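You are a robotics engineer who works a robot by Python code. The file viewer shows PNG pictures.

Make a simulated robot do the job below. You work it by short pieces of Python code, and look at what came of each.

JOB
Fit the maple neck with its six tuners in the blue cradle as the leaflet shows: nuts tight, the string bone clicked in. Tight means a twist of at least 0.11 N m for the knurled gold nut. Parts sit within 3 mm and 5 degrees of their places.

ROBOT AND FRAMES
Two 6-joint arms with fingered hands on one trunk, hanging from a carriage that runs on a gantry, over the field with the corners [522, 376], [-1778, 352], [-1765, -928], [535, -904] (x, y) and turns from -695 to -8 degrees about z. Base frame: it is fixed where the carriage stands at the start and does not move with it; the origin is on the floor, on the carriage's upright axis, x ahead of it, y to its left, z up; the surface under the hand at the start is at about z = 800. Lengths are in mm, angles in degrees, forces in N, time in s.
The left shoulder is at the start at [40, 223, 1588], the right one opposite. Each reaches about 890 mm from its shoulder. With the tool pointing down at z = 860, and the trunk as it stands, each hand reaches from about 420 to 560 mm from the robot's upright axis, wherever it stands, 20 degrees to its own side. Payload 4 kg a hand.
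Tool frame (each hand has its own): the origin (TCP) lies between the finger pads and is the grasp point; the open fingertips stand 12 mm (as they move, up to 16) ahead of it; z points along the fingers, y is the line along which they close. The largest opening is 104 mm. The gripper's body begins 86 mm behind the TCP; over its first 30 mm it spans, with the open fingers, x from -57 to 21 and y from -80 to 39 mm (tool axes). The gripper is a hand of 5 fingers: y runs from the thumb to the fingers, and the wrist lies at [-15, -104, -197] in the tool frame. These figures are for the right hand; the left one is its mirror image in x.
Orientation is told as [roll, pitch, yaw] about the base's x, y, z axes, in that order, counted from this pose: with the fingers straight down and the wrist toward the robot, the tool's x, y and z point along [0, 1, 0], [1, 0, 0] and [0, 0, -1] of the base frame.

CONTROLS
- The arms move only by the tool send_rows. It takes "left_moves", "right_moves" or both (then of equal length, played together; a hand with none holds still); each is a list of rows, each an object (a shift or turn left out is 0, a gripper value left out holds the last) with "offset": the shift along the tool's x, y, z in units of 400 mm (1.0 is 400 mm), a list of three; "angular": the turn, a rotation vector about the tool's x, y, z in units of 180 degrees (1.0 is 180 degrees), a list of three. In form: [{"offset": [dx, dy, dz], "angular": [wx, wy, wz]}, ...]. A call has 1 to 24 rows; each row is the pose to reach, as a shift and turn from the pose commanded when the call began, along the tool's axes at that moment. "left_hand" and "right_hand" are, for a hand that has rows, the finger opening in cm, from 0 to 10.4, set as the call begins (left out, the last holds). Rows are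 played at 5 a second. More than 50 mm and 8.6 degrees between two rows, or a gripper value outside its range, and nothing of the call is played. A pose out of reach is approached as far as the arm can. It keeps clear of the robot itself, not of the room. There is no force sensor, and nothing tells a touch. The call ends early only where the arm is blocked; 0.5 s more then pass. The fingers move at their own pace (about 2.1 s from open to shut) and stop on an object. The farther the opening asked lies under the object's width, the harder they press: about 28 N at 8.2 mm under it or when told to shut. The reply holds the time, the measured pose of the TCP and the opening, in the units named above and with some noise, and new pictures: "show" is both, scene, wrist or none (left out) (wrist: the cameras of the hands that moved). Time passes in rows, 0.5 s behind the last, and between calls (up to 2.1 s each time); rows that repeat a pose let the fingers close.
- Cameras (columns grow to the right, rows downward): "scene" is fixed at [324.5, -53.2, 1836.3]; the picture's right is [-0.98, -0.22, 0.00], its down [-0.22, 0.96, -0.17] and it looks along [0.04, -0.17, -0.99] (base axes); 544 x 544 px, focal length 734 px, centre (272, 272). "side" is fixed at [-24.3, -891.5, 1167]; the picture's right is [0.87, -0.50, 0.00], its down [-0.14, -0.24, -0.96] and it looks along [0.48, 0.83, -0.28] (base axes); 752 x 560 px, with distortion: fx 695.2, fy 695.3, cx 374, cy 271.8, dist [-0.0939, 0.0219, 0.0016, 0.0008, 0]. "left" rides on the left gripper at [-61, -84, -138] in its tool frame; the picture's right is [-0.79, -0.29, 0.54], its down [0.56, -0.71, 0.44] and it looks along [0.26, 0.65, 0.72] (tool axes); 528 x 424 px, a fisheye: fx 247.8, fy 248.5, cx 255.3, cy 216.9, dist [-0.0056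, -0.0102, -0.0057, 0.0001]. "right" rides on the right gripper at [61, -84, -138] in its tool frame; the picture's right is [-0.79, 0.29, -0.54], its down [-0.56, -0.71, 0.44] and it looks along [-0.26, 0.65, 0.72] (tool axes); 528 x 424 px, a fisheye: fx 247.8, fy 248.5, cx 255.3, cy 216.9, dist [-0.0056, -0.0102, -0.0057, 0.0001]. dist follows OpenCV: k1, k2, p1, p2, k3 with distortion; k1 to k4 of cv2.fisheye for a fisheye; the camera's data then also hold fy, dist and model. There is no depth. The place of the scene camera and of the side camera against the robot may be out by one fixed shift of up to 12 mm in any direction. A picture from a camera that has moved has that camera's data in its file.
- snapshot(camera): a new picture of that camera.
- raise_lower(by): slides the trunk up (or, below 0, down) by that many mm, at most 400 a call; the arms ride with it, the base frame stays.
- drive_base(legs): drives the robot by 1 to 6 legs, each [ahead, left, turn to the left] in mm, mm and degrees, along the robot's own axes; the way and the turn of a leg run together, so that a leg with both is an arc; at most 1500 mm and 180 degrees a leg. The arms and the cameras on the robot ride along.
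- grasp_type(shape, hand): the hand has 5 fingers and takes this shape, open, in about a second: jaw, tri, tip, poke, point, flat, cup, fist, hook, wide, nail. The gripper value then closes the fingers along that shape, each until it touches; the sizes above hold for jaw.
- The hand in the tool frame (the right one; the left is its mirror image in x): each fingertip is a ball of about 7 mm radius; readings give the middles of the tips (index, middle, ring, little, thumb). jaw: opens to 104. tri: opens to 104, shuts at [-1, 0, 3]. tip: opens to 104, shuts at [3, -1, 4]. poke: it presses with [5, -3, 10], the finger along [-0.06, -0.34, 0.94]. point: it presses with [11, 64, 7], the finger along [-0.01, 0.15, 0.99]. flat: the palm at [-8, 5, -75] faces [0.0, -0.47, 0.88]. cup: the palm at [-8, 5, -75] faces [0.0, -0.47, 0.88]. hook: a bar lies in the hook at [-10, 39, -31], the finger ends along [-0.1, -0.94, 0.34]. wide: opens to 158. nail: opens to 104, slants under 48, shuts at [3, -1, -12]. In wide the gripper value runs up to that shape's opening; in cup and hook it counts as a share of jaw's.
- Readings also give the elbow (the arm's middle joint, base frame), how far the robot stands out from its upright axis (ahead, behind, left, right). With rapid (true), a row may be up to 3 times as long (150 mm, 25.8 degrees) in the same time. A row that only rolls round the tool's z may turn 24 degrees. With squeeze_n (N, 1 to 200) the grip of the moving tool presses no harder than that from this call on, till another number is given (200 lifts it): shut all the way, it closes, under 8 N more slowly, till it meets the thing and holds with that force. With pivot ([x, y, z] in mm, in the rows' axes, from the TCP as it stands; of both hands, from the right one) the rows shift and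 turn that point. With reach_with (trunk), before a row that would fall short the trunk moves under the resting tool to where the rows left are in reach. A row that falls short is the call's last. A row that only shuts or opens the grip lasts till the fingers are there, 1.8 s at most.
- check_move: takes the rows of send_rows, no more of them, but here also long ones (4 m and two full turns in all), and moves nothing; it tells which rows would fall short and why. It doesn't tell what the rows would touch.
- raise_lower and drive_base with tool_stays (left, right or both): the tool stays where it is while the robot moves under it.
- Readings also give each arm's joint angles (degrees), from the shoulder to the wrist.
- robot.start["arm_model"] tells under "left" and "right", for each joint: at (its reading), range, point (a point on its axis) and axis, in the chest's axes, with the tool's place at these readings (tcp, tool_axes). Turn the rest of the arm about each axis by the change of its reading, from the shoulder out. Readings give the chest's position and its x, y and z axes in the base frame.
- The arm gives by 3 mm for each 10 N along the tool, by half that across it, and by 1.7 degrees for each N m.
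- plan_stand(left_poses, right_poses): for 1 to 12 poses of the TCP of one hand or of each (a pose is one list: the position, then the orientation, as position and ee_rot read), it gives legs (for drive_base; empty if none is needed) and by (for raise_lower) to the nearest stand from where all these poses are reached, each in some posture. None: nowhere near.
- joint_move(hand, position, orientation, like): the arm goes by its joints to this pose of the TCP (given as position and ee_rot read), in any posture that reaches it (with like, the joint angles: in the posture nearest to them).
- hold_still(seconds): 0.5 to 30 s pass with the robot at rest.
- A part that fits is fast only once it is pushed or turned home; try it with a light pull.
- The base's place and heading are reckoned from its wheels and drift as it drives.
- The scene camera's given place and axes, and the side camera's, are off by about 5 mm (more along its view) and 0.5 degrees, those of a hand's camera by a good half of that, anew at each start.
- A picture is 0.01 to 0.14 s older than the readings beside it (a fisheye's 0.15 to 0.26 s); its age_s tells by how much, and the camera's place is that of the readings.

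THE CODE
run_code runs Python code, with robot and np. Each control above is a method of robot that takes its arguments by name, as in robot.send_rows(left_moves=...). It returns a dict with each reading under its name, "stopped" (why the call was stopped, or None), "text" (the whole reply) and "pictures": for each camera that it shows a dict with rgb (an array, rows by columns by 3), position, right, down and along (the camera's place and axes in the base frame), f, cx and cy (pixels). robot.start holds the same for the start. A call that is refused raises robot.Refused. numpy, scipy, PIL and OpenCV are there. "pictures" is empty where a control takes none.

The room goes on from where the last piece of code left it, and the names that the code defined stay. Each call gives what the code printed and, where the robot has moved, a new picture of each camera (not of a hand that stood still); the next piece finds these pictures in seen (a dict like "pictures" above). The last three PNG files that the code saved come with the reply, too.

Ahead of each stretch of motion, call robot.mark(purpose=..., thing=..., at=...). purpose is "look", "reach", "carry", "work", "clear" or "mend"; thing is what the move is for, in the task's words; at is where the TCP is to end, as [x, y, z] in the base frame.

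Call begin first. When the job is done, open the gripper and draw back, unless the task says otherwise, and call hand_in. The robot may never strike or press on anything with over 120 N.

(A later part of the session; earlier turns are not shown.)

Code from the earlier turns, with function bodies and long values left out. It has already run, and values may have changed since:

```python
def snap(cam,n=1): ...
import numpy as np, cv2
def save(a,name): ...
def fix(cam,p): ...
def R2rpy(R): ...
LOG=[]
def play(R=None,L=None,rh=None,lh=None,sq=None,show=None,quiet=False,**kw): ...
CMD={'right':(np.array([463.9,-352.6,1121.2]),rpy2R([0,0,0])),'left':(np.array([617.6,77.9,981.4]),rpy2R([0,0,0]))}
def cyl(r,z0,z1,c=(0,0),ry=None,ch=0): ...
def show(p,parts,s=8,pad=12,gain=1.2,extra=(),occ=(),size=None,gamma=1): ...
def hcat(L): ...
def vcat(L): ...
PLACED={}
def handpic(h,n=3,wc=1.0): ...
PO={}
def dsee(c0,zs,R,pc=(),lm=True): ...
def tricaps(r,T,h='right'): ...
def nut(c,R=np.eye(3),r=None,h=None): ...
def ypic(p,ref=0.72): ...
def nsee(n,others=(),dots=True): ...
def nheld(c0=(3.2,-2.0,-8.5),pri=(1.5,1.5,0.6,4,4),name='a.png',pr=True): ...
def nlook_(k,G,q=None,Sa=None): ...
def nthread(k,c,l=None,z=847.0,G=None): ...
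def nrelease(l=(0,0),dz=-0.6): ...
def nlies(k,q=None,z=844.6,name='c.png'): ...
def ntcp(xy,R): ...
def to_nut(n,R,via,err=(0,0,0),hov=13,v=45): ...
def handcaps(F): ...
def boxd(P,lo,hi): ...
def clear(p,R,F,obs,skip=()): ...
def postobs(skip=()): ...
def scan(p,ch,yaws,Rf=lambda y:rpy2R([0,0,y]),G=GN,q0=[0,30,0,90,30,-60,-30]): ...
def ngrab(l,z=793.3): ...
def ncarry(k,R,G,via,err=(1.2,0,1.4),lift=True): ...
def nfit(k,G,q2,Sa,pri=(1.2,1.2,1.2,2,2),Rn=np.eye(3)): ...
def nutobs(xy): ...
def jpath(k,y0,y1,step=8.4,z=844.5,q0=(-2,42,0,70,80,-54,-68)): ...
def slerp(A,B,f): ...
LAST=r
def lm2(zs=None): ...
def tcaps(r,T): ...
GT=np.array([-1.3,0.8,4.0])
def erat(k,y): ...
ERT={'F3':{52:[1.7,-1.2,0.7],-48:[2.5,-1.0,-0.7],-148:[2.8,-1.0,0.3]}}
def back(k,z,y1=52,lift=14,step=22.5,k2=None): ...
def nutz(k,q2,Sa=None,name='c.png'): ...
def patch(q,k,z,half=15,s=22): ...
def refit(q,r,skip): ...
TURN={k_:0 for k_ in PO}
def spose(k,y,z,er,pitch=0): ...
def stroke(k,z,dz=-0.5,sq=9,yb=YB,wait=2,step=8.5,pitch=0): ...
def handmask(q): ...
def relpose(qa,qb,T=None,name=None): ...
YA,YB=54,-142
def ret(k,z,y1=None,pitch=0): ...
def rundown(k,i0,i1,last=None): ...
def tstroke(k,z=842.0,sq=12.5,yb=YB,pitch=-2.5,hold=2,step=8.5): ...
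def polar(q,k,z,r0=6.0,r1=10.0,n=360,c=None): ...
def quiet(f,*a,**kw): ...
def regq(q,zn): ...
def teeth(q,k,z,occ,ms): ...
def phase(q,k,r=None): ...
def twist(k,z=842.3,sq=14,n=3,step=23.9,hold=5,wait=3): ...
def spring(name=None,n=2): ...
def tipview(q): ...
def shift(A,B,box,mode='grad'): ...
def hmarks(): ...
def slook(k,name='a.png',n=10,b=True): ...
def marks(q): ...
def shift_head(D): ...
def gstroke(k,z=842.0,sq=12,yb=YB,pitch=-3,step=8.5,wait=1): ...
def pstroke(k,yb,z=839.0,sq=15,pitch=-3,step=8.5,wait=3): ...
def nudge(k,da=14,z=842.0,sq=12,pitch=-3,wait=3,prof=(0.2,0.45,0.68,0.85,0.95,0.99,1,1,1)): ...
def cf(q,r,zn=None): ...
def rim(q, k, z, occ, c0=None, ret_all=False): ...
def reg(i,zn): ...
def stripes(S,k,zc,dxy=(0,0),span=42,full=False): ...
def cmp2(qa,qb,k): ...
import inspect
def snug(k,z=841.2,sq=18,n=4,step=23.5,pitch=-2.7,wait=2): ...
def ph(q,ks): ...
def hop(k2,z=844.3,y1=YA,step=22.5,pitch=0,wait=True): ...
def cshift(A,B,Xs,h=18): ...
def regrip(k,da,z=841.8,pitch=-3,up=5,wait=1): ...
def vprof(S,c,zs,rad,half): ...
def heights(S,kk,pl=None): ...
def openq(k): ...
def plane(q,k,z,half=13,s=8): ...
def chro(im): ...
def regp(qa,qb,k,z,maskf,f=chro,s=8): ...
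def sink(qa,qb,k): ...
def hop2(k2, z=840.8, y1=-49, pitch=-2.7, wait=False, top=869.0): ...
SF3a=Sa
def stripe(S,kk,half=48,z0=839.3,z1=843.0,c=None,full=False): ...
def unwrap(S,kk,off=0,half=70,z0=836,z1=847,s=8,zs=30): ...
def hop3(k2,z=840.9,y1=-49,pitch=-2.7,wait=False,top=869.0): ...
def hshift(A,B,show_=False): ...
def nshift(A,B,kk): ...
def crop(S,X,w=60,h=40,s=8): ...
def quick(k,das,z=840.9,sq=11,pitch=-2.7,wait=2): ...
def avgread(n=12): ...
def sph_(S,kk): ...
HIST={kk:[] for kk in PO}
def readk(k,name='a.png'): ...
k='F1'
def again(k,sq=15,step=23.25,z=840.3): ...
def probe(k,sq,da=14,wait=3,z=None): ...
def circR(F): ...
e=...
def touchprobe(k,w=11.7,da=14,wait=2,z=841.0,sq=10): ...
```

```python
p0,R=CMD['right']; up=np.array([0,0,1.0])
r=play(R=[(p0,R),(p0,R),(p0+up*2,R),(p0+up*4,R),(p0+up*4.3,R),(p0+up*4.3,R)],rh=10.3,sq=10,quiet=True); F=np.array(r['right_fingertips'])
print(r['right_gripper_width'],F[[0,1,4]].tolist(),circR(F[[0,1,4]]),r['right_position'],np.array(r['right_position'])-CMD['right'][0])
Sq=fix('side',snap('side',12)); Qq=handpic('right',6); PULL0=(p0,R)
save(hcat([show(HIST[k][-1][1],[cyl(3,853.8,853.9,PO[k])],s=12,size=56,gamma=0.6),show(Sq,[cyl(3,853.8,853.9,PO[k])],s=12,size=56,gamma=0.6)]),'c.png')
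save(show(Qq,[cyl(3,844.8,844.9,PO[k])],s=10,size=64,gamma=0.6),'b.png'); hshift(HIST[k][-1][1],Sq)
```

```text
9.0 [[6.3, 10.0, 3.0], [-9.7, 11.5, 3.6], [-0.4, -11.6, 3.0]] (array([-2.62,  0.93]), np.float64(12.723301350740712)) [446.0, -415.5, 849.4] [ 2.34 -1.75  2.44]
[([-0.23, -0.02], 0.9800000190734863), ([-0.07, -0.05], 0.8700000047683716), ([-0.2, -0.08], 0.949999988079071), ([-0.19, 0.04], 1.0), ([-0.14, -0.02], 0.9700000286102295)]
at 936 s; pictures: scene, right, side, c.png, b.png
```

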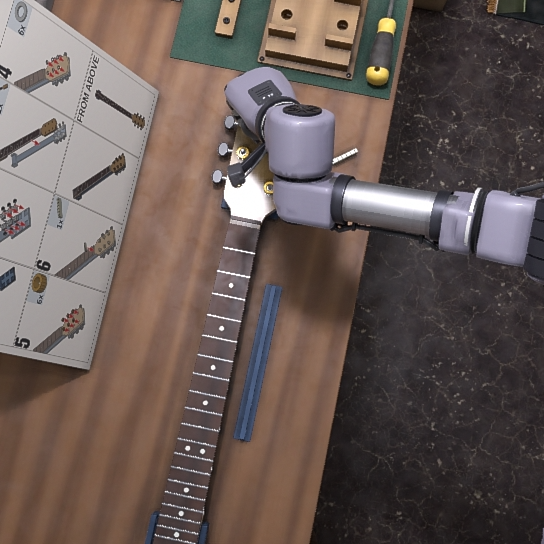

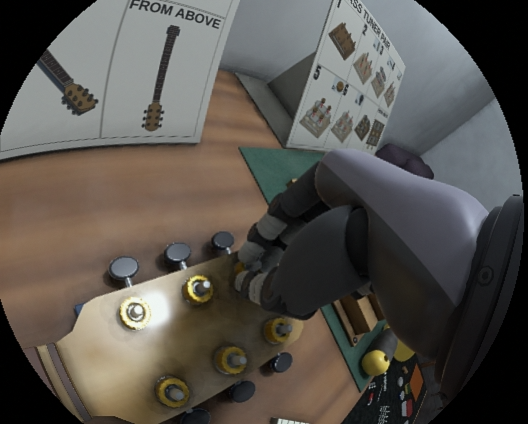

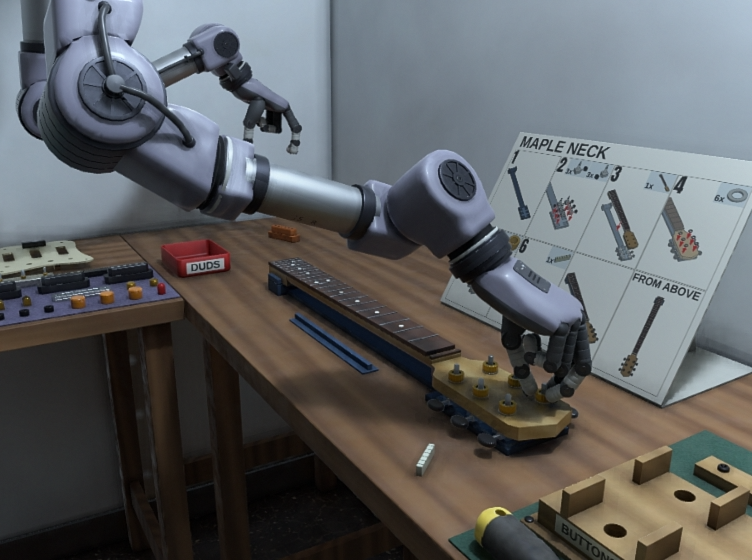

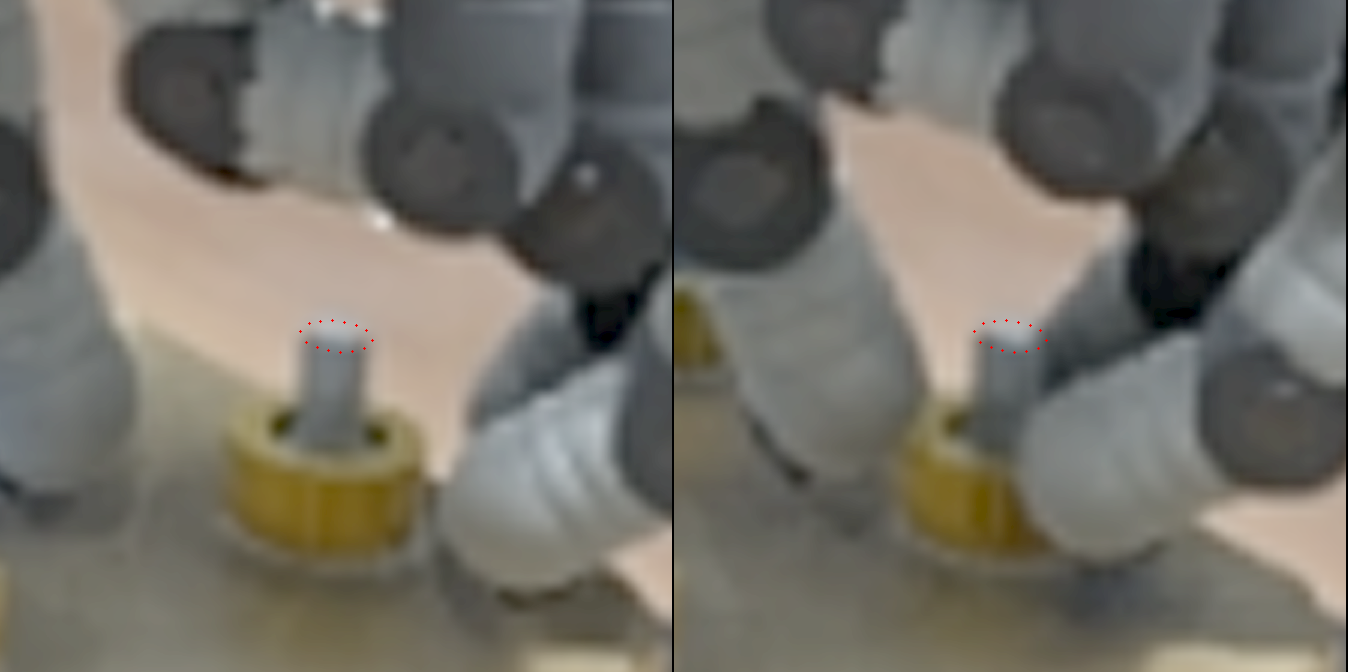

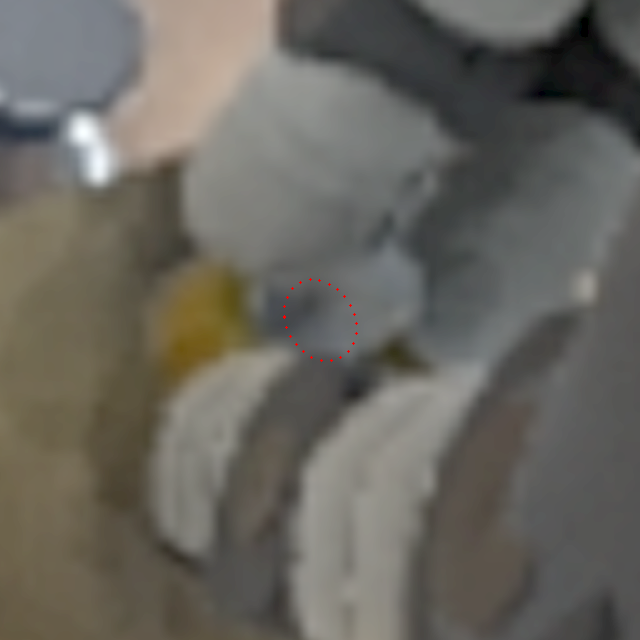

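```python
def wstroke(k,w=9.0,z=841.5,yb=YB,pitch=-2.7,step=12.5,wait=2,sq=200,hold=0):
    p0,R=CMD['right']; ya=R2rpy(R)[2]; n=int(np.ceil((ya-yb)/step-1e-6))
    P=[spose(k,ya,z,erat(k,ya),pitch)]*wait+[spose(k,y,z,erat(k,y),pitch) for y in np.linspace(ya,yb,n+1)[1:]]; P+=[P[-1]]*hold
    r=play(R=P,rh=w,sq=sq,quiet=True,**({'rapid':True} if step>8.6 else {})); TURN[k]+=ya-yb; F=np.array(r['right_fingertips']); cc,R_=circR(F[[0,1,4]])
    print('stroke',k,'to %.0f'%yb,r['stopped'],'w',r['right_gripper_width'],F[[0,1,4]].tolist(),'R %.1f'%R_,'meas-cmd',(np.array(r['right_position'])-CMD['right'][0]).round(1),r['right_ee_rot'],'total %.0f'%TURN[k]); return r
GT[:]=[-1.4,0.8,4.0]
ERT['F1']={52:[2.2,-2.6,1.4],-48:[2.3,-2.4,2.0],-148:[2.6,-1.8,1.6]}
p0,R=CMD['right']; y0=R2rpy(R)[2]
# open, turn back to the start of a long stroke
pe,Re=spose(k,44,841.5,erat(k,44),-2.7); n=12
P=[(p0,R)]+[spose(k,y0+(43.6-y0)*i/n,841.5+5*np.sin(np.pi*(0.3+0.7*i/n)),erat(k,y0+(43.6-y0)*i/n),-2.7) for i in range(1,n+1)]+[(pe,Re)]
r=play(R=P,rh=26,quiet=True); print(r['stopped'],np.array(r['right_position'])-CMD['right'][0])
r=wstroke(k,w=9.0,step=8.5)
r=ret(k,841.5,y1=44,pitch=-2.7); print(np.array(r['right_position'])-CMD['right'][0])
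r=wstroke(k,w=9.0,step=8.5)
r=regrip(k,93,z=841.3,pitch=-2.7,up=4); Sb=HIST[k][-1][1]; q,Sa=readk(k); nshift(Sb,Sa,k); hshift(Sb,Sa)
```

```text
None [ 4.23 -3.42  4.09]
stroke F1 to -142 None w 7.8 [[6.1, 10.7, 3.9], [-9.7, 10.5, 3.1], [-4.2, -7.7, 1.9]] R 11.0 meas-cmd [ 1.7 -0.9  5.1] [0.3, -2.8, -142.0] total 1767
[ 2.33 -0.42  3.69]
stroke F1 to -142 None w 10.5 [[6.8, 11.8, 3.7], [-10.6, 12.1, 3.8], [-5.4, -7.4, 0.7]] R 11.8 meas-cmd [-2.7  0.6  3.6] [-0.5, -2.9, -142.0] total 1953
camfit [ 0.48 -0.85 -0.01 -0.06 -0.01 -0.2 ] [0.05 0.05 0.1  0.07 0.06 0.04] 0.72 tcp-cmd [ 2.72 -2.32  2.26]
 yaw -49 nut in tool [-1.76  0.56  4.55] tips [[7.2, 20.2, 4.0], [-10.1, 20.1, 3.6], [0.2, -21.8, 2.9]] r [21.5 21.2 22.5] z [842.5 842.9 841.6]
  stripe F1 [(np.float64(4.1), np.float64(0.038), np.float64(0.12)), (np.float64(18.6), np.float64(0.026), np.float64(0.31)), (np.float64(6.6), np.float64(0.032), np.float64(0.23)), (np.float64(13.7), np.float64(0.033), np.float64(0.14)), (np.float64(17.9), np.float64(0.033), np.float64(0.28)), (np.float64(5.1), np.float64(0.04), np.float64(0.12)), (np.float64(11.9), np.float64(0.031), np.float64(0.28)), (np.float64(19.8), np.float64(0.039), np.float64(0.23)), (np.float64(8.2), np.float64(0.034), np.float64(0.23))]
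   F1 nut (array([-0.21, -0.19]), np.float32(0.95)) post (array([-0.1 , -0.34]), np.float32(0.99))
[([0.91, -0.03], 0.9900000095367432), ([0.24, -0.37], 0.9300000071525574), ([0.05, 0.04], 0.9599999785423279), ([0.33, -0.01], 0.9900000095367432), ([0.11, 0.07], 0.949999988079071)]
at 962 s; pictures: scene, right, side, a.png
```

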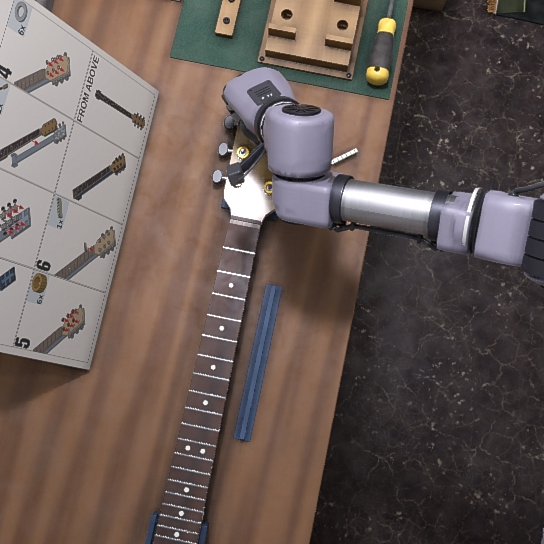

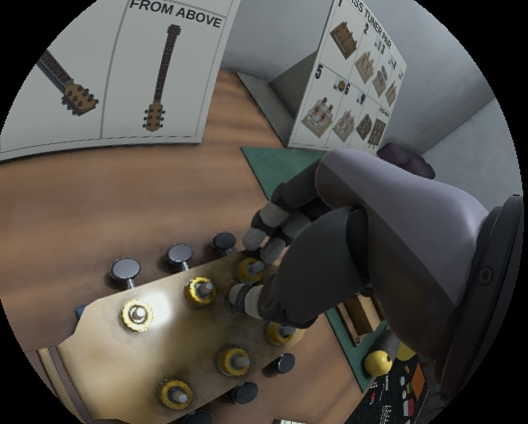

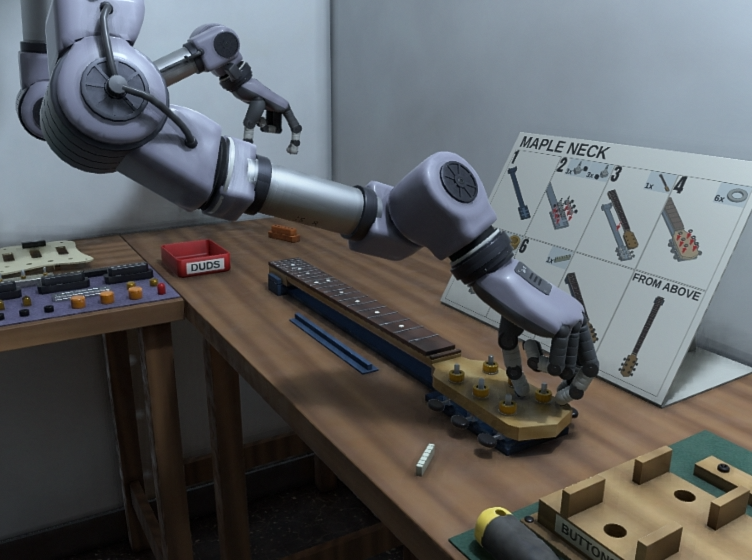

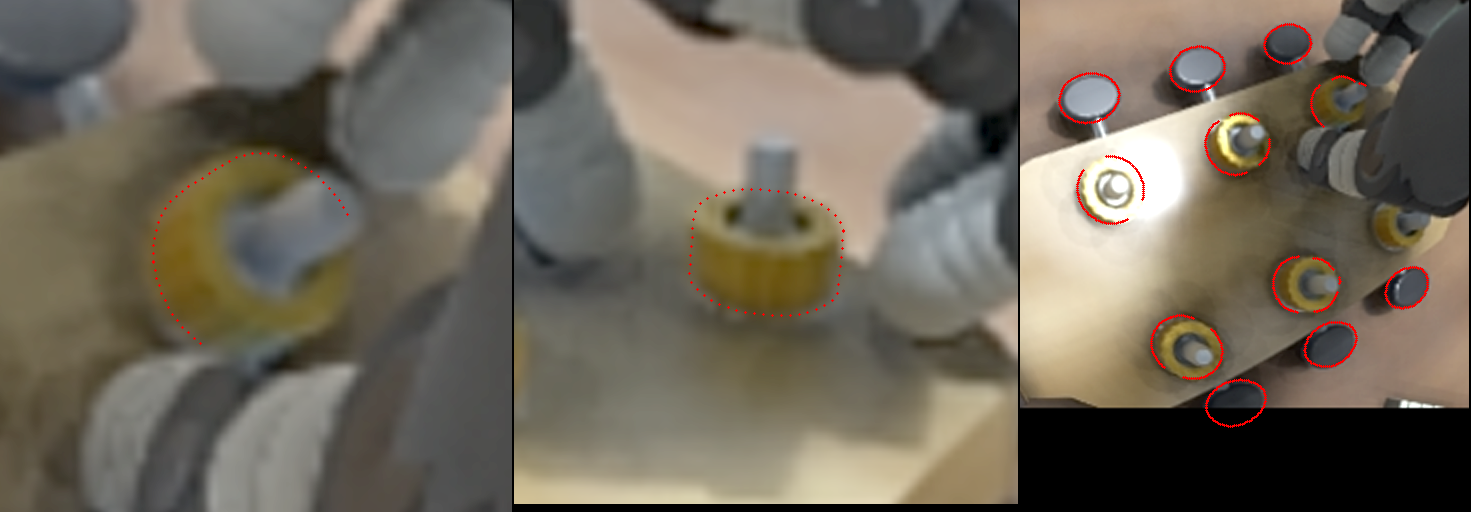

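```python
GT[:]=[-1.4,0.8,4.0]
q,Sa=touchprobe(k,w=11.7,da=8,z=841.3)
```

```text
touch F1 11.7 None w 14.0 [[6.9, 12.1, 2.6], [-9.8, 11.7, 3.4], [0.1, -10.1, 1.9]] (array([-1.22,  2.45]), np.float64(12.616481009280871)) meas-cmd [ 2.9 -1.8  1.9] [0.0, -2.7, -57.0] 966.7
camfit [ 1.3  -1.67 -0.21  0.11  0.18 -0.18] [0.05 0.05 0.1  0.08 0.07 0.04] 0.72 tcp-cmd [ 2.31 -3.46  1.74]
 yaw -49 nut in tool [-0.7   0.01  4.  ] tips [[6.6, 19.5, 4.4], [-10.1, 19.5, 4.7], [0.0, -21.2, 2.8]] r [20.8 21.6 21.3] z [841.4 841.2 841.3]
  stripe F1 [4.1, 18.6, 6.6, 13.7, 17.9, 5.1, 11.9, 19.8, 8.2, 16.5] (np.float64(16.5), np.float64(0.044), np.float64(0.24))
at 971 s; pictures: scene, side, c.png
```

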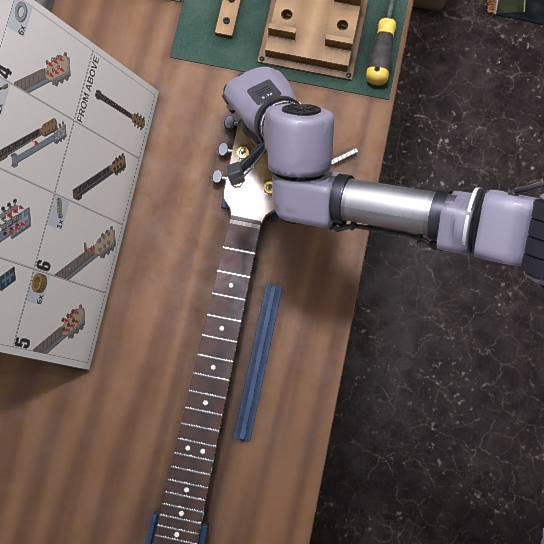

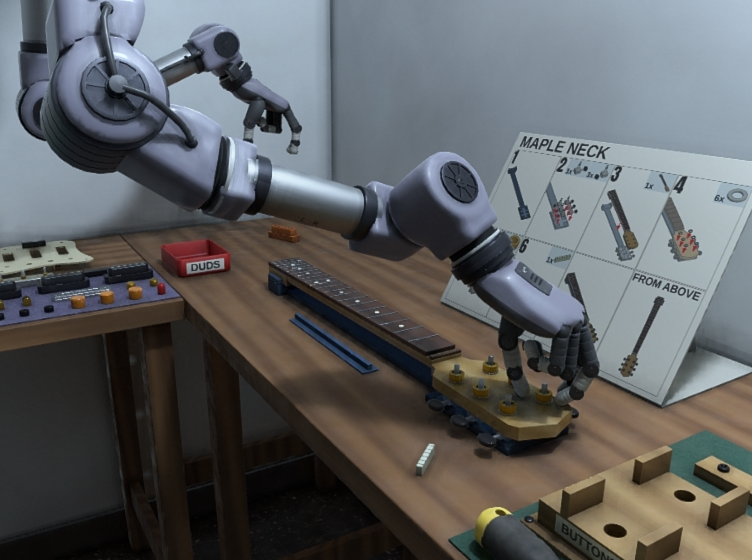

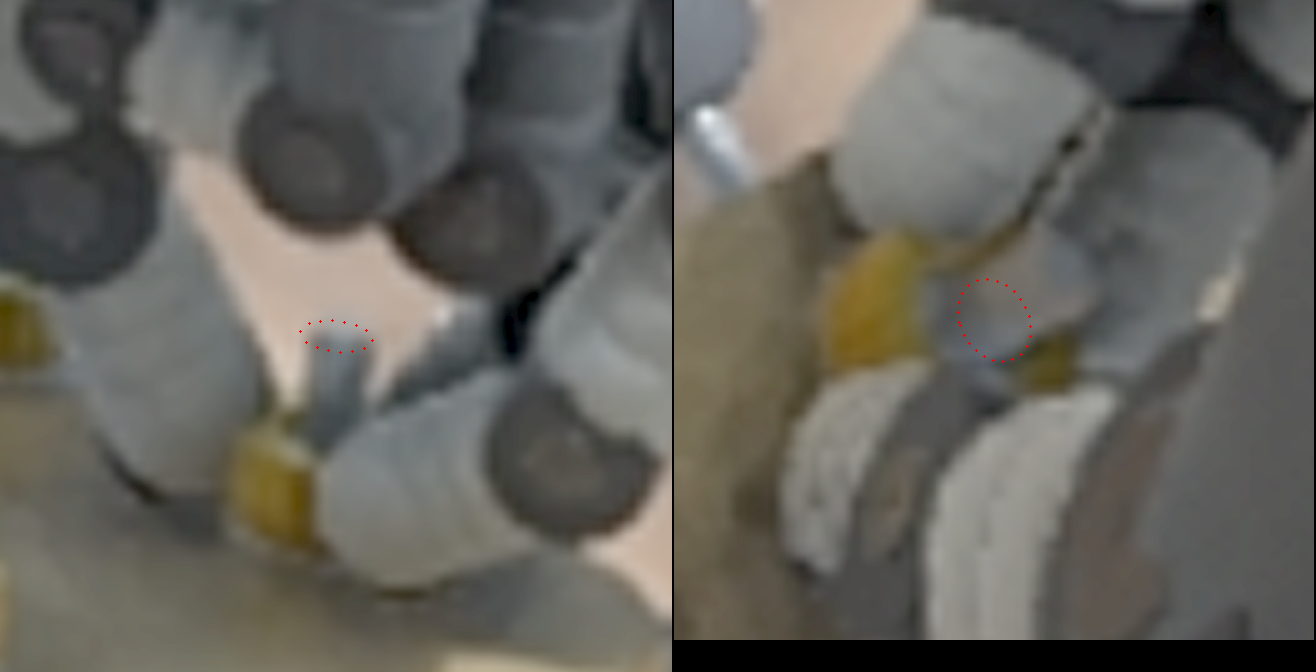

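```python
robot.mark(purpose='mend',thing='knurled gold nut',at=[*PO[k],846.0])
def roll(k,y1,z=841.4,pitch=-2.7,up=4,wait=0,w=26):
    p0,R=CMD['right']; ya=R2rpy(R)[2]; da=y1-ya; s=np.sign(da); n=int(np.ceil((abs(da)-0.4)/8.4)); ys=np.r_[np.linspace(0,da-0.4*s,n+1)[1:],da]
    P=[(p0,R)]*wait+[spose(k,ya+y,z+up*np.sin(np.pi*y/da),erat(k,ya+y),pitch) for y in ys]
    return play(R=P,rh=w,quiet=True)
def wturn(k,y1,w=10.0,z=841.5,dz=0,pitch=-2.7,step=8.55,wait=1,sq=200):
    p0,R=CMD['right']; ya=R2rpy(R)[2]; n=int(np.ceil(abs(ya-y1)/step-1e-6))
    P=[(p0,R)]*wait+[spose(k,ya+(y1-ya)*f,z+dz*f,erat(k,ya+(y1-ya)*f),pitch) for f in np.linspace(0,1,n+1)[1:]]
    r=play(R=P,rh=w,sq=sq,quiet=True,**({'rapid':True} if step>8.6 else {})); TURN[k]+=ya-y1; F=np.array(r['right_fingertips']); cc,R_=circR(F[[0,1,4]])
    print('turn',k,'to %.0f'%y1,r['stopped'],'w',r['right_gripper_width'],F[[0,1,4]].tolist(),'R %.1f'%R_,'meas-cmd',(np.array(r['right_position'])-CMD['right'][0]).round(1),r['right_ee_rot'],'total %.0f'%TURN[k]); return r
r=roll(k,-142)
r=wturn(k,42,w=10.5,dz=0.6)
r=roll(k,-49,z=841.3,wait=1); Sb=HIST[k][-1][1]; q,Sa=slook(k,None,n=24); s=sph_(Sa,k); HIST[k].append((s,Sa,q,TURN[k])); print([float(h[0][0]) for h in HIST[k]]); nshift(Sb,Sa,k); hshift(Sb,Sa); print(heights(Sb,k),heights(Sa,k))
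save(hcat([show(S,[cyl(3,853.8,853.9,PO[k])],s=18,size=36,gamma=0.6) for S in (Sb,Sa)]),'b.png')
```

```text
turn F1 to 42 None w 7.4 [[6.8, 9.4, 3.9], [-9.4, 8.6, 3.2], [-0.1, -10.2, 2.4]] R 11.3 meas-cmd [ 2.1 -2.7  1.1] [-0.3, -2.8, 41.8] total 1777
camfit [ 1.49  0.3   0.32 -0.08  0.3   0.4 ] [0.06 0.06 0.12 0.09 0.08 0.04] 0.72 tcp-cmd [ 2.98 -1.03  1.98]
 yaw -49 nut in tool [-2.79  1.36  4.33] tips [[7.6, 19.3, 4.0], [-9.8, 19.7, 4.1], [0.0, -19.5, 3.5]] r [20.7 19.6 21.1] z [842.1 842.1 840.9]
[4.1, 18.6, 6.6, 13.7, 17.9, 5.1, 11.9, 19.8, 8.2, 16.5, 6.7]
   F1 nut (array([-0.64, -0.78]), np.float32(0.91)) post (array([-0.61, -0.28]), np.float32(0.97))
[([0.51, -0.0], 1.0), ([0.18, -0.31], 0.9399999976158142), ([-0.09, -0.0], 0.9700000286102295), ([0.03, 0.04], 1.0), ([-0.0, 0.02], 0.9900000095367432)]
[837.44 837.6  844.99 854.12] [837.84 838.39 845.68 854.25]
at 985 s; pictures: scene, side, b.png
```

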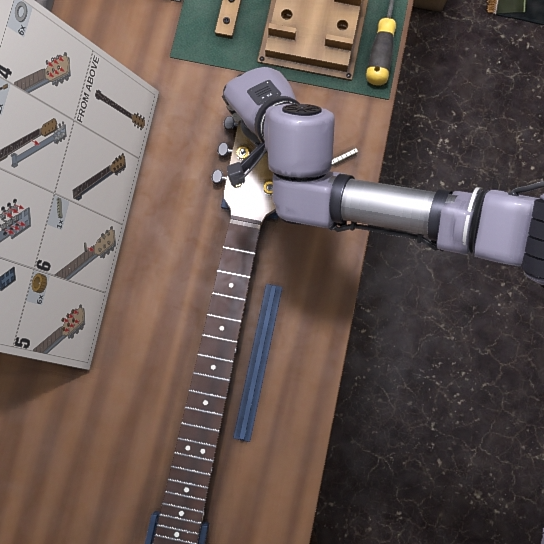

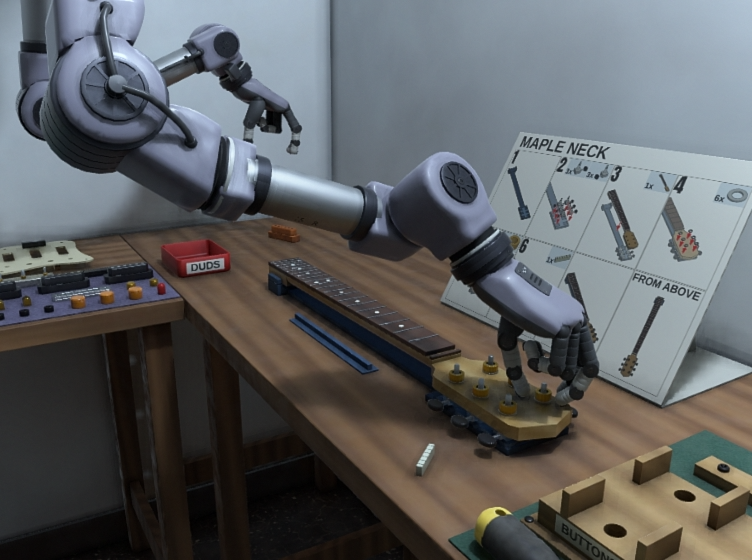

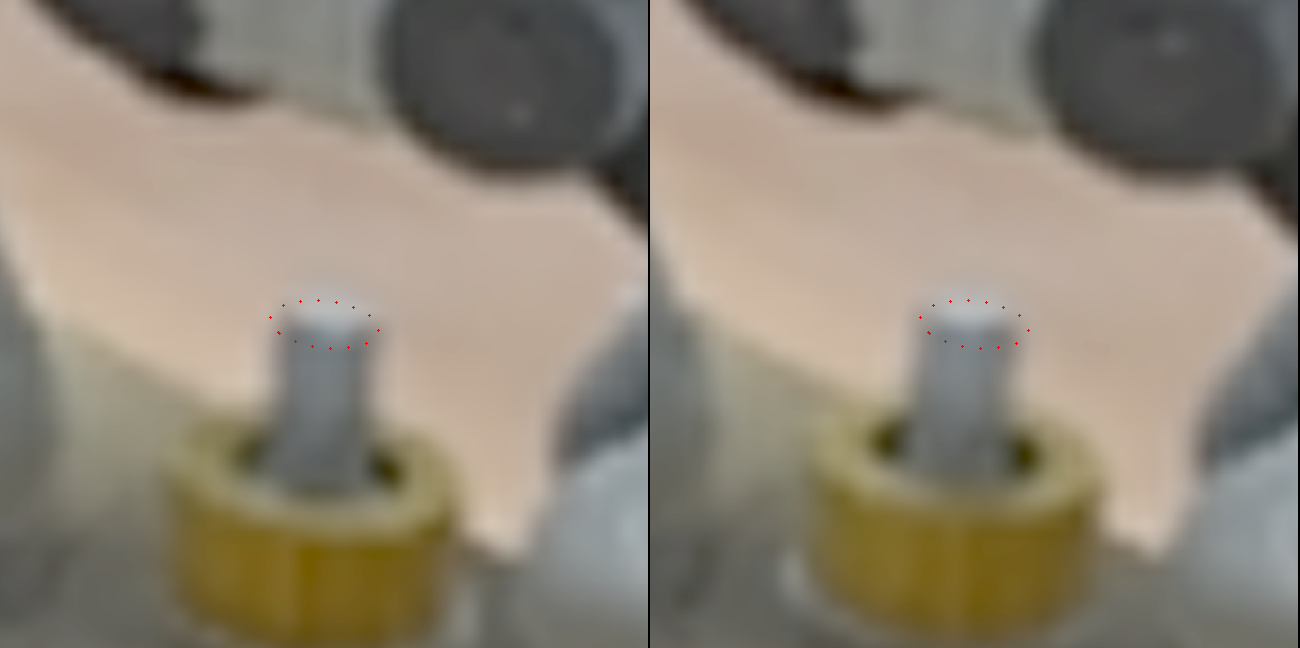

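```python
for n_,ps in PLACED.items():
    print(n_,[(np.round(P.min(0),1).tolist(),np.round(P.max(0),1).tolist()) for P in ps])
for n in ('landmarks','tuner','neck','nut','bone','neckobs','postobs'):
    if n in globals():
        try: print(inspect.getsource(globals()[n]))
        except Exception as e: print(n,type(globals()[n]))
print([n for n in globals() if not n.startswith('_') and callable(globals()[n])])
```

```text
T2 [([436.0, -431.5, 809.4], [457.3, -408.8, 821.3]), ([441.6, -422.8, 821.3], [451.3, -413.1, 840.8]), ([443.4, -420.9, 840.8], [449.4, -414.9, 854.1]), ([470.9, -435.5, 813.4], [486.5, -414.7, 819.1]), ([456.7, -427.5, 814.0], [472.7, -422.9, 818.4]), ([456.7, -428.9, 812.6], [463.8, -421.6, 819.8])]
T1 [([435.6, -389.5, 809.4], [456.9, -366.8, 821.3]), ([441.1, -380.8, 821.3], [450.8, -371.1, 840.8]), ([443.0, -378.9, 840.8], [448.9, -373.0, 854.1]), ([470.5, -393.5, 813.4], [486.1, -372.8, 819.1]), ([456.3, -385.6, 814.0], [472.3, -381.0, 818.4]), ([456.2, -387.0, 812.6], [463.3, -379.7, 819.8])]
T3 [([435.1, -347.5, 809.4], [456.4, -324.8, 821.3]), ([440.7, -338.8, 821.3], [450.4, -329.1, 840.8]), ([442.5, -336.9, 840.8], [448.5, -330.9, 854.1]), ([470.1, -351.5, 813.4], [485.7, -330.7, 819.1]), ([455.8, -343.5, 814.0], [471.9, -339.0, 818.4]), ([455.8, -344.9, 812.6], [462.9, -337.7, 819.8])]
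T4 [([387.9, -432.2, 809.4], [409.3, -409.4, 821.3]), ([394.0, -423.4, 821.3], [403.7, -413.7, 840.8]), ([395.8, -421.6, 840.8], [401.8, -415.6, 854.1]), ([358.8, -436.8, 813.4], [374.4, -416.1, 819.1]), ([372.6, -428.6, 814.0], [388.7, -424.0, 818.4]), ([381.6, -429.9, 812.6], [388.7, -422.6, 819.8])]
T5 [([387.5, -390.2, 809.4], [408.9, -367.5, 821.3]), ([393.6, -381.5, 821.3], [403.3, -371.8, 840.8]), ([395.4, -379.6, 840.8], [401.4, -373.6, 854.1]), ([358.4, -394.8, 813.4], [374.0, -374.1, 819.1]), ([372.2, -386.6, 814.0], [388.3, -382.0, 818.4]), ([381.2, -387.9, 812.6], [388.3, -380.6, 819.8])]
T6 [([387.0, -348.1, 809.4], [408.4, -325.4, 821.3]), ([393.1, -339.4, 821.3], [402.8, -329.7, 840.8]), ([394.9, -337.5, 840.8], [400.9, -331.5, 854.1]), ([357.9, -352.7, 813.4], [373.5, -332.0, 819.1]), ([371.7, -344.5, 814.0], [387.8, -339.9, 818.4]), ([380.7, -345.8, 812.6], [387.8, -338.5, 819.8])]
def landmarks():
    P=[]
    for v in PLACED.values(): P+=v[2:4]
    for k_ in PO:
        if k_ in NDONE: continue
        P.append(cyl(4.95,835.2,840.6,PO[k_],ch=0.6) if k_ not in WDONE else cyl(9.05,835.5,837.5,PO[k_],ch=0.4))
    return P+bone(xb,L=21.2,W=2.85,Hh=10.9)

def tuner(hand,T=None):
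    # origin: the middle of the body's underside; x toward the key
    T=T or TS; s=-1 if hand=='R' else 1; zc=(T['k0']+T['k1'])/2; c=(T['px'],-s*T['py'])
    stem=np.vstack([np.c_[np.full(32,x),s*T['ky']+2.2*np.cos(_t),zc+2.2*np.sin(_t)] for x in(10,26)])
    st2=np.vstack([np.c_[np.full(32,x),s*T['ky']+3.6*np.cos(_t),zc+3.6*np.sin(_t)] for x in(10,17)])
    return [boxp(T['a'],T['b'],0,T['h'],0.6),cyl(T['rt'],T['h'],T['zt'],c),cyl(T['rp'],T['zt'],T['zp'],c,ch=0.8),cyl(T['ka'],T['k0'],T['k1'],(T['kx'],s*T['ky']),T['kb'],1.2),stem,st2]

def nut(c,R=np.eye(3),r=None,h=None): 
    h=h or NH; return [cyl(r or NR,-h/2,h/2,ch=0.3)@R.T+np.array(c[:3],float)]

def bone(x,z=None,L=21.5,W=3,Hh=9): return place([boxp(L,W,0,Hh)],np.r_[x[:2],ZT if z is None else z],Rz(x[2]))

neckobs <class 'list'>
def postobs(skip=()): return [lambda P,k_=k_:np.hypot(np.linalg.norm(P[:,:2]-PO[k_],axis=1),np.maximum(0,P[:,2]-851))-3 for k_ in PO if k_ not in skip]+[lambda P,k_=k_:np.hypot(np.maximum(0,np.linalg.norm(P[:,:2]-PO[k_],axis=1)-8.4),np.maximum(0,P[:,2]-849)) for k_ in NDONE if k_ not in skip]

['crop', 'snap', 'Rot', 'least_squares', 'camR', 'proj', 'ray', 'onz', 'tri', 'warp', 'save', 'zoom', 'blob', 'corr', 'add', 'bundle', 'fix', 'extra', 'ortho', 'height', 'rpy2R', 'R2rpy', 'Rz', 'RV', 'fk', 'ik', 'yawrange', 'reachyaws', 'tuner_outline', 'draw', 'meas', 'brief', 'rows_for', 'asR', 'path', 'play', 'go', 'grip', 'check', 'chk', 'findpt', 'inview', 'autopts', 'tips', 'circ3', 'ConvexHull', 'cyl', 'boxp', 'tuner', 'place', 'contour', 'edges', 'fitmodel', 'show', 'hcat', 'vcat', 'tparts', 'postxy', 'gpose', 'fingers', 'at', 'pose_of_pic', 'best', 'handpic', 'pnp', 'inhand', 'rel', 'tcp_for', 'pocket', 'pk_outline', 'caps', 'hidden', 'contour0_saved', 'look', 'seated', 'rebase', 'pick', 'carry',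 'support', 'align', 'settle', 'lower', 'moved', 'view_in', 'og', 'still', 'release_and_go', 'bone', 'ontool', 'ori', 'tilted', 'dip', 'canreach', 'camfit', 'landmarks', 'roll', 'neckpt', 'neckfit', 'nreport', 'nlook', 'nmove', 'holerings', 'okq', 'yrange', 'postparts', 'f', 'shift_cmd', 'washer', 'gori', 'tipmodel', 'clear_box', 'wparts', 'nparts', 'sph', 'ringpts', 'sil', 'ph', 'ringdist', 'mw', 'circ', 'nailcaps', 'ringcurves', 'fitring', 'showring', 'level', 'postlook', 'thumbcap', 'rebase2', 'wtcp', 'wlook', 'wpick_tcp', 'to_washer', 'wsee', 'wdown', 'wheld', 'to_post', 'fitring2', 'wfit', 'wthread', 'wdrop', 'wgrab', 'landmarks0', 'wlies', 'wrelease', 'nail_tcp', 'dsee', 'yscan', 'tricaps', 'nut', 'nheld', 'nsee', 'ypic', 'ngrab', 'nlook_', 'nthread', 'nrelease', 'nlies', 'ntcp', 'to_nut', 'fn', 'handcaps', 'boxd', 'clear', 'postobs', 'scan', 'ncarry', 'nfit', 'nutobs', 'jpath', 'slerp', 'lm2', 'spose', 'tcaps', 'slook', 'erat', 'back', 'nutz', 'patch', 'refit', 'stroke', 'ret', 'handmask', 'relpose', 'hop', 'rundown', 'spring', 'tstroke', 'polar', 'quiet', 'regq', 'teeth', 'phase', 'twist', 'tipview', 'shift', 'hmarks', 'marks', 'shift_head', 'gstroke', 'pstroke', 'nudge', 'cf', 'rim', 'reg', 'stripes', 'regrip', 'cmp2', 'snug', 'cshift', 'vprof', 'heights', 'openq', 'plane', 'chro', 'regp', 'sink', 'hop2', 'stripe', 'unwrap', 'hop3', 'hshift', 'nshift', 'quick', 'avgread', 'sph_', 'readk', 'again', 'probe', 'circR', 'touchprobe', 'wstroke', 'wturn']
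at 985 s; pictures: none, as the robot has not moved
```

```python
def big(S,x0,y0,x1,y1,s,top=120,g=0.6):
    a=S['rgb'][y0:y1,x0:x1].astype(float); a=np.clip((a/top)**g*255,0,255).astype(np.uint8); return cv2.resize(a,None,fx=s,fy=s,interpolation=cv2.INTER_CUBIC)
save(big(SF3a,415,340,590,465,9,top=110,g=0.55),'a.png')
save(big(SF3a,255,250,440,400,8,top=110,g=0.55),'b.png')
```

```text
at 985 s; pictures: a.png, b.png
```

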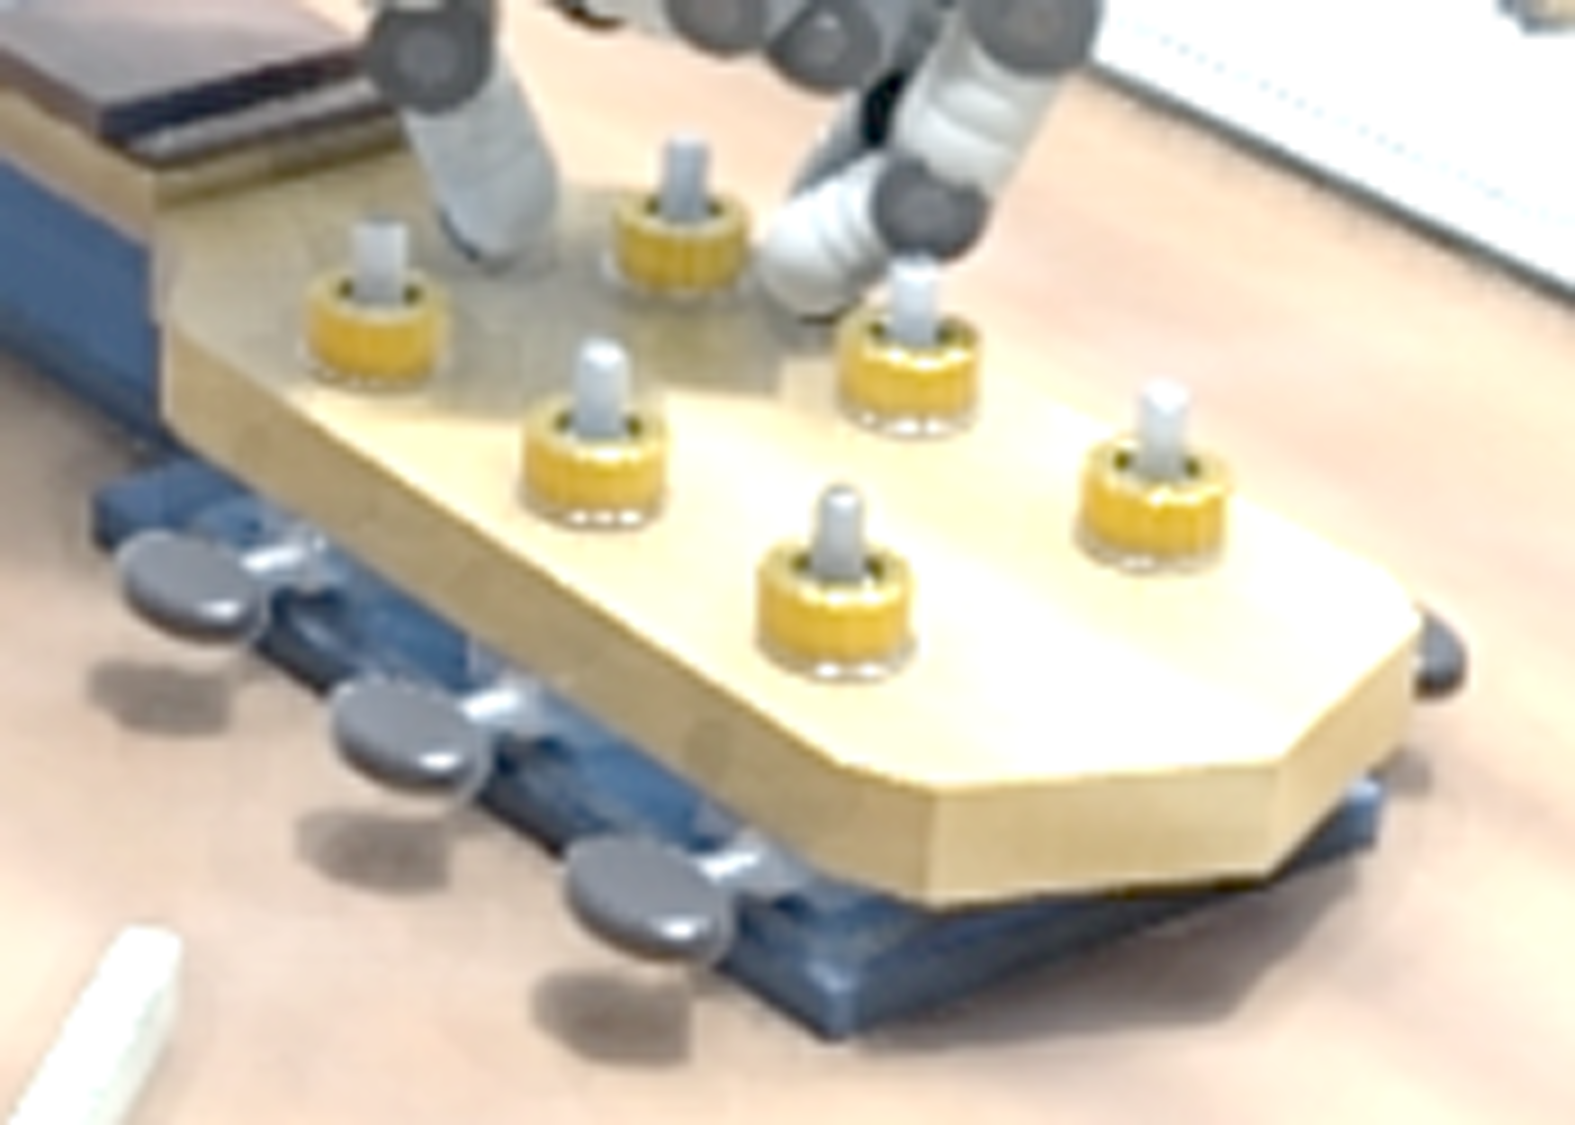

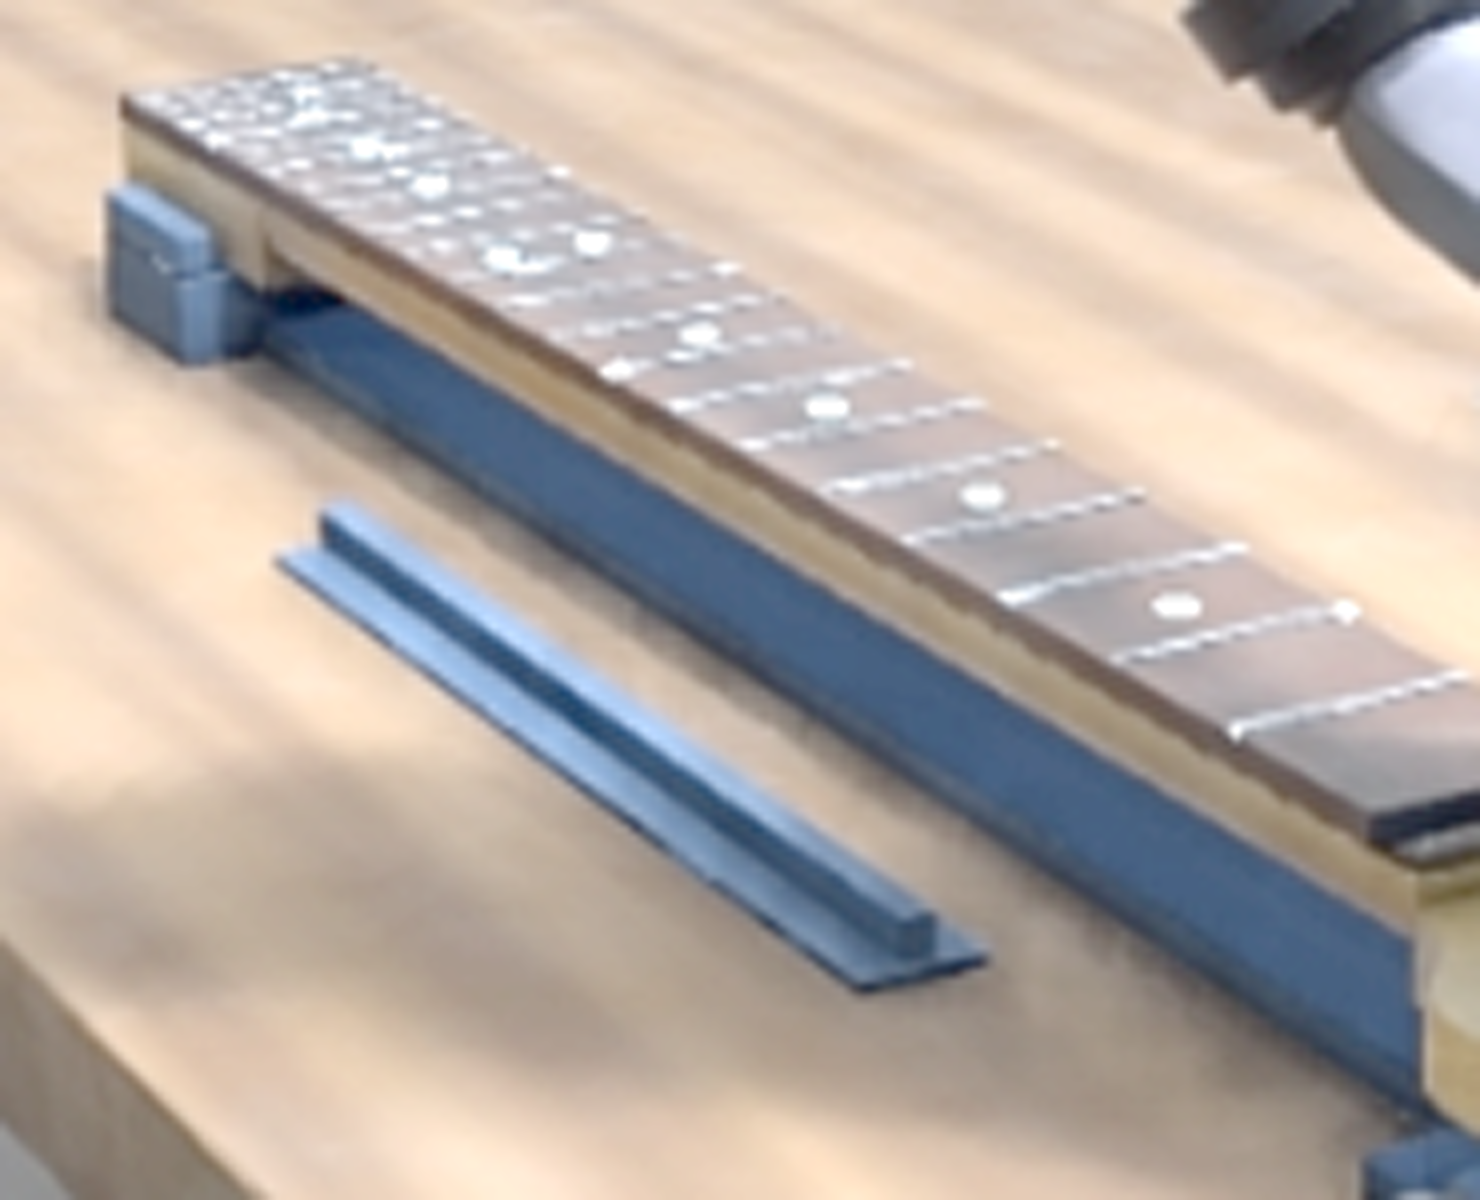

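```python
def fturn(k,y1,sq,z=842.6,dz=0,pitch=-2.7,step=8.55,wait=2,hold=0):
    p0,R=CMD['right']; ya=R2rpy(R)[2]; n=int(np.ceil(abs(ya-y1)/step-1e-6))
    P=[(p0,R)]*wait+[spose(k,ya+(y1-ya)*f,z+dz*f,erat(k,ya+(y1-ya)*f),pitch) for f in np.linspace(0,1,n+1)[1:]]; P+=[P[-1]]*hold
    r=play(R=P,rh=0,sq=sq,quiet=True,**({'rapid':True} if step>8.6 else {})); TURN[k]+=ya-y1; F=np.array(r['right_fingertips']); cc,R_=circR(F[[0,1,4]])
    print('turn',k,'%.0f N by %.0f'%(sq,ya-y1),r['stopped'],'w',r['right_gripper_width'],F[[0,1,4]].tolist(),'R %.1f'%R_,'z %.1f'%r['right_position'][2],'meas-cmd',(np.array(r['right_position'])-CMD['right'][0]).round(1),r['right_ee_rot'],'total %.0f'%TURN[k]); return r
def rd(k):
    Sb=HIST[k][-1][1] if HIST[k] else None; q,Sa=slook(k,None,n=24); s=sph_(Sa,k); HIST[k].append((s,Sa,q,TURN[k])); h=HIST[k]
    print('  open z %.1f'%LAST['right_position'][2],'stripe',[float(x[0][0]) for x in h[-6:]],'amp',s[1],s[2],('change -%.1f, follow -%.1f'%((h[-2][0][0]-s[0])%20,(TURN[k]-h[-2][3])%20)) if len(h)>1 else '','top-post %.2f'%(heights(Sa,k)[2]-heights(Sa,k)[3]))
    if Sb is not None: nshift(Sb,Sa,k)
    return q,Sa
GT[:]=[-1.6,0.8,4.0]
ERT['F1']={52:[2.3,-2.4,1.6],-48:[2.6,-2.3,2.0],-148:[2.4,-1.8,1.6]}
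r=roll(k,44,z=842.8,up=3); print('open z',r['right_position'])
r=fturn(k,-136,4,z=842.8,dz=-0.2)
r=roll(k,-49,z=842.6,up=3,wait=1); q,Sa=rd(k)
```

```text
open z [443.9, -417.3, 848.0]
turn F1 4 N by 180 None w 0.0 [[6.1, 1.8, 3.8], [-9.7, 8.2, 5.1], [-0.3, -9.6, 2.8]] R 10.1 z 847.9 meas-cmd [ 3.8 -2.9  3. ] [0.2, -2.9, -136.5] total 1957
camfit [ 1.43 -1.17 -0.62 -0.37 -0.02 -0.1 ] [0.05 0.05 0.1  0.07 0.06 0.04] 0.76 tcp-cmd [ 2.62 -2.79  0.99]
 yaw -49 nut in tool [-1.26  0.34  4.59] tips [[6.7, 20.3, 3.7], [-10.4, 20.4, 4.6], [0.0, -21.0, 3.4]] r [21.4 22.  21.4] z [842.9 842.2 841. ]
  open z 846.4 stripe [11.9, 19.8, 8.2, 16.5, 6.7, 9.0] amp 0.032 0.35 change -17.7, follow -0.0 top-post -8.97
   F1 nut (array([-0.6 ,  0.66]), np.float32(0.96)) post (array([-0.49,  0.16]), np.float32(0.98))
at 1001 s; pictures: scene, side
```

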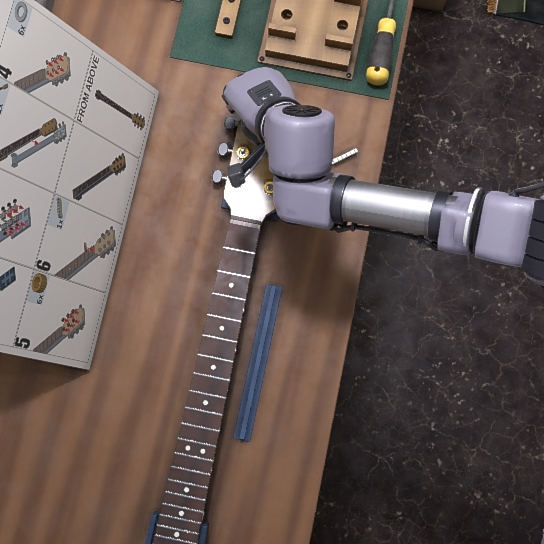

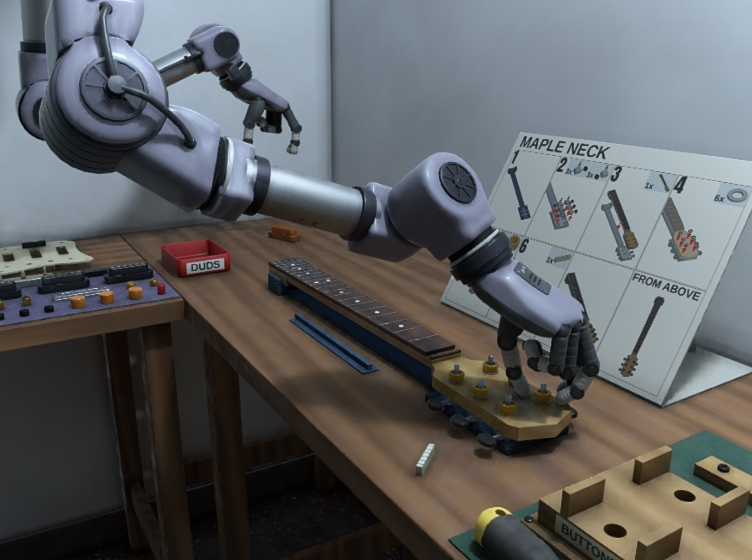

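```python
def st(tag,r):
    F=np.array(r['right_fingertips']); cc,R_=circR(F[[0,1,4]]); print(tag,r['clock'],'w',r['right_gripper_width'],F[[0,1,4]].tolist(),'R %.1f'%R_,cc.round(1),'meas-cmd',(np.array(r['right_position'])-CMD['right'][0]).round(1),'z',r['right_position'][2],r['right_ee_rot'])
def pics(k):
    Sq=fix('side',snap('side',12)); Qq=handpic('right',8); return Sq,Qq,vcat([show(Sq,[cyl(3,853.8,853.9,PO[k])],s=10,size=44,gamma=0.6),show(Qq,[cyl(3,844.8,844.9,PO[k])],s=10,size=44,gamma=0.6)])
p0,R=CMD['right']; G=[]
r=play(R=[(p0,R)],rh=0,sq=4,quiet=True); st('closed',r); G.append(pics(k))
r=play(R=[(p0,R)]*3,quiet=True); st('held',r); G.append(pics(k))
save(hcat([g[2] for g in G]),'c.png')
```

```text
closed 1002.3 w 0.2 [[6.2, 12.6, 4.7], [-10.3, 3.2, 5.1], [-1.2, -12.8, 5.0]] R 13.2 [ 2.5 -0.1] meas-cmd [ 0.9 -4.7  4.3] z 848.9 [-0.3, -3.0, -49.2]
held 1003.4 w 0.2 [[6.1, 9.2, 5.3], [-9.2, -0.4, 2.1], [-0.4, -9.7, 2.9]] R 10.2 [1.  0.4] meas-cmd [ 1.3 -3.5  1.8] z 846.4 [-0.3, -3.0, -49.2]
at 1004 s; pictures: scene, right, side, c.png
```

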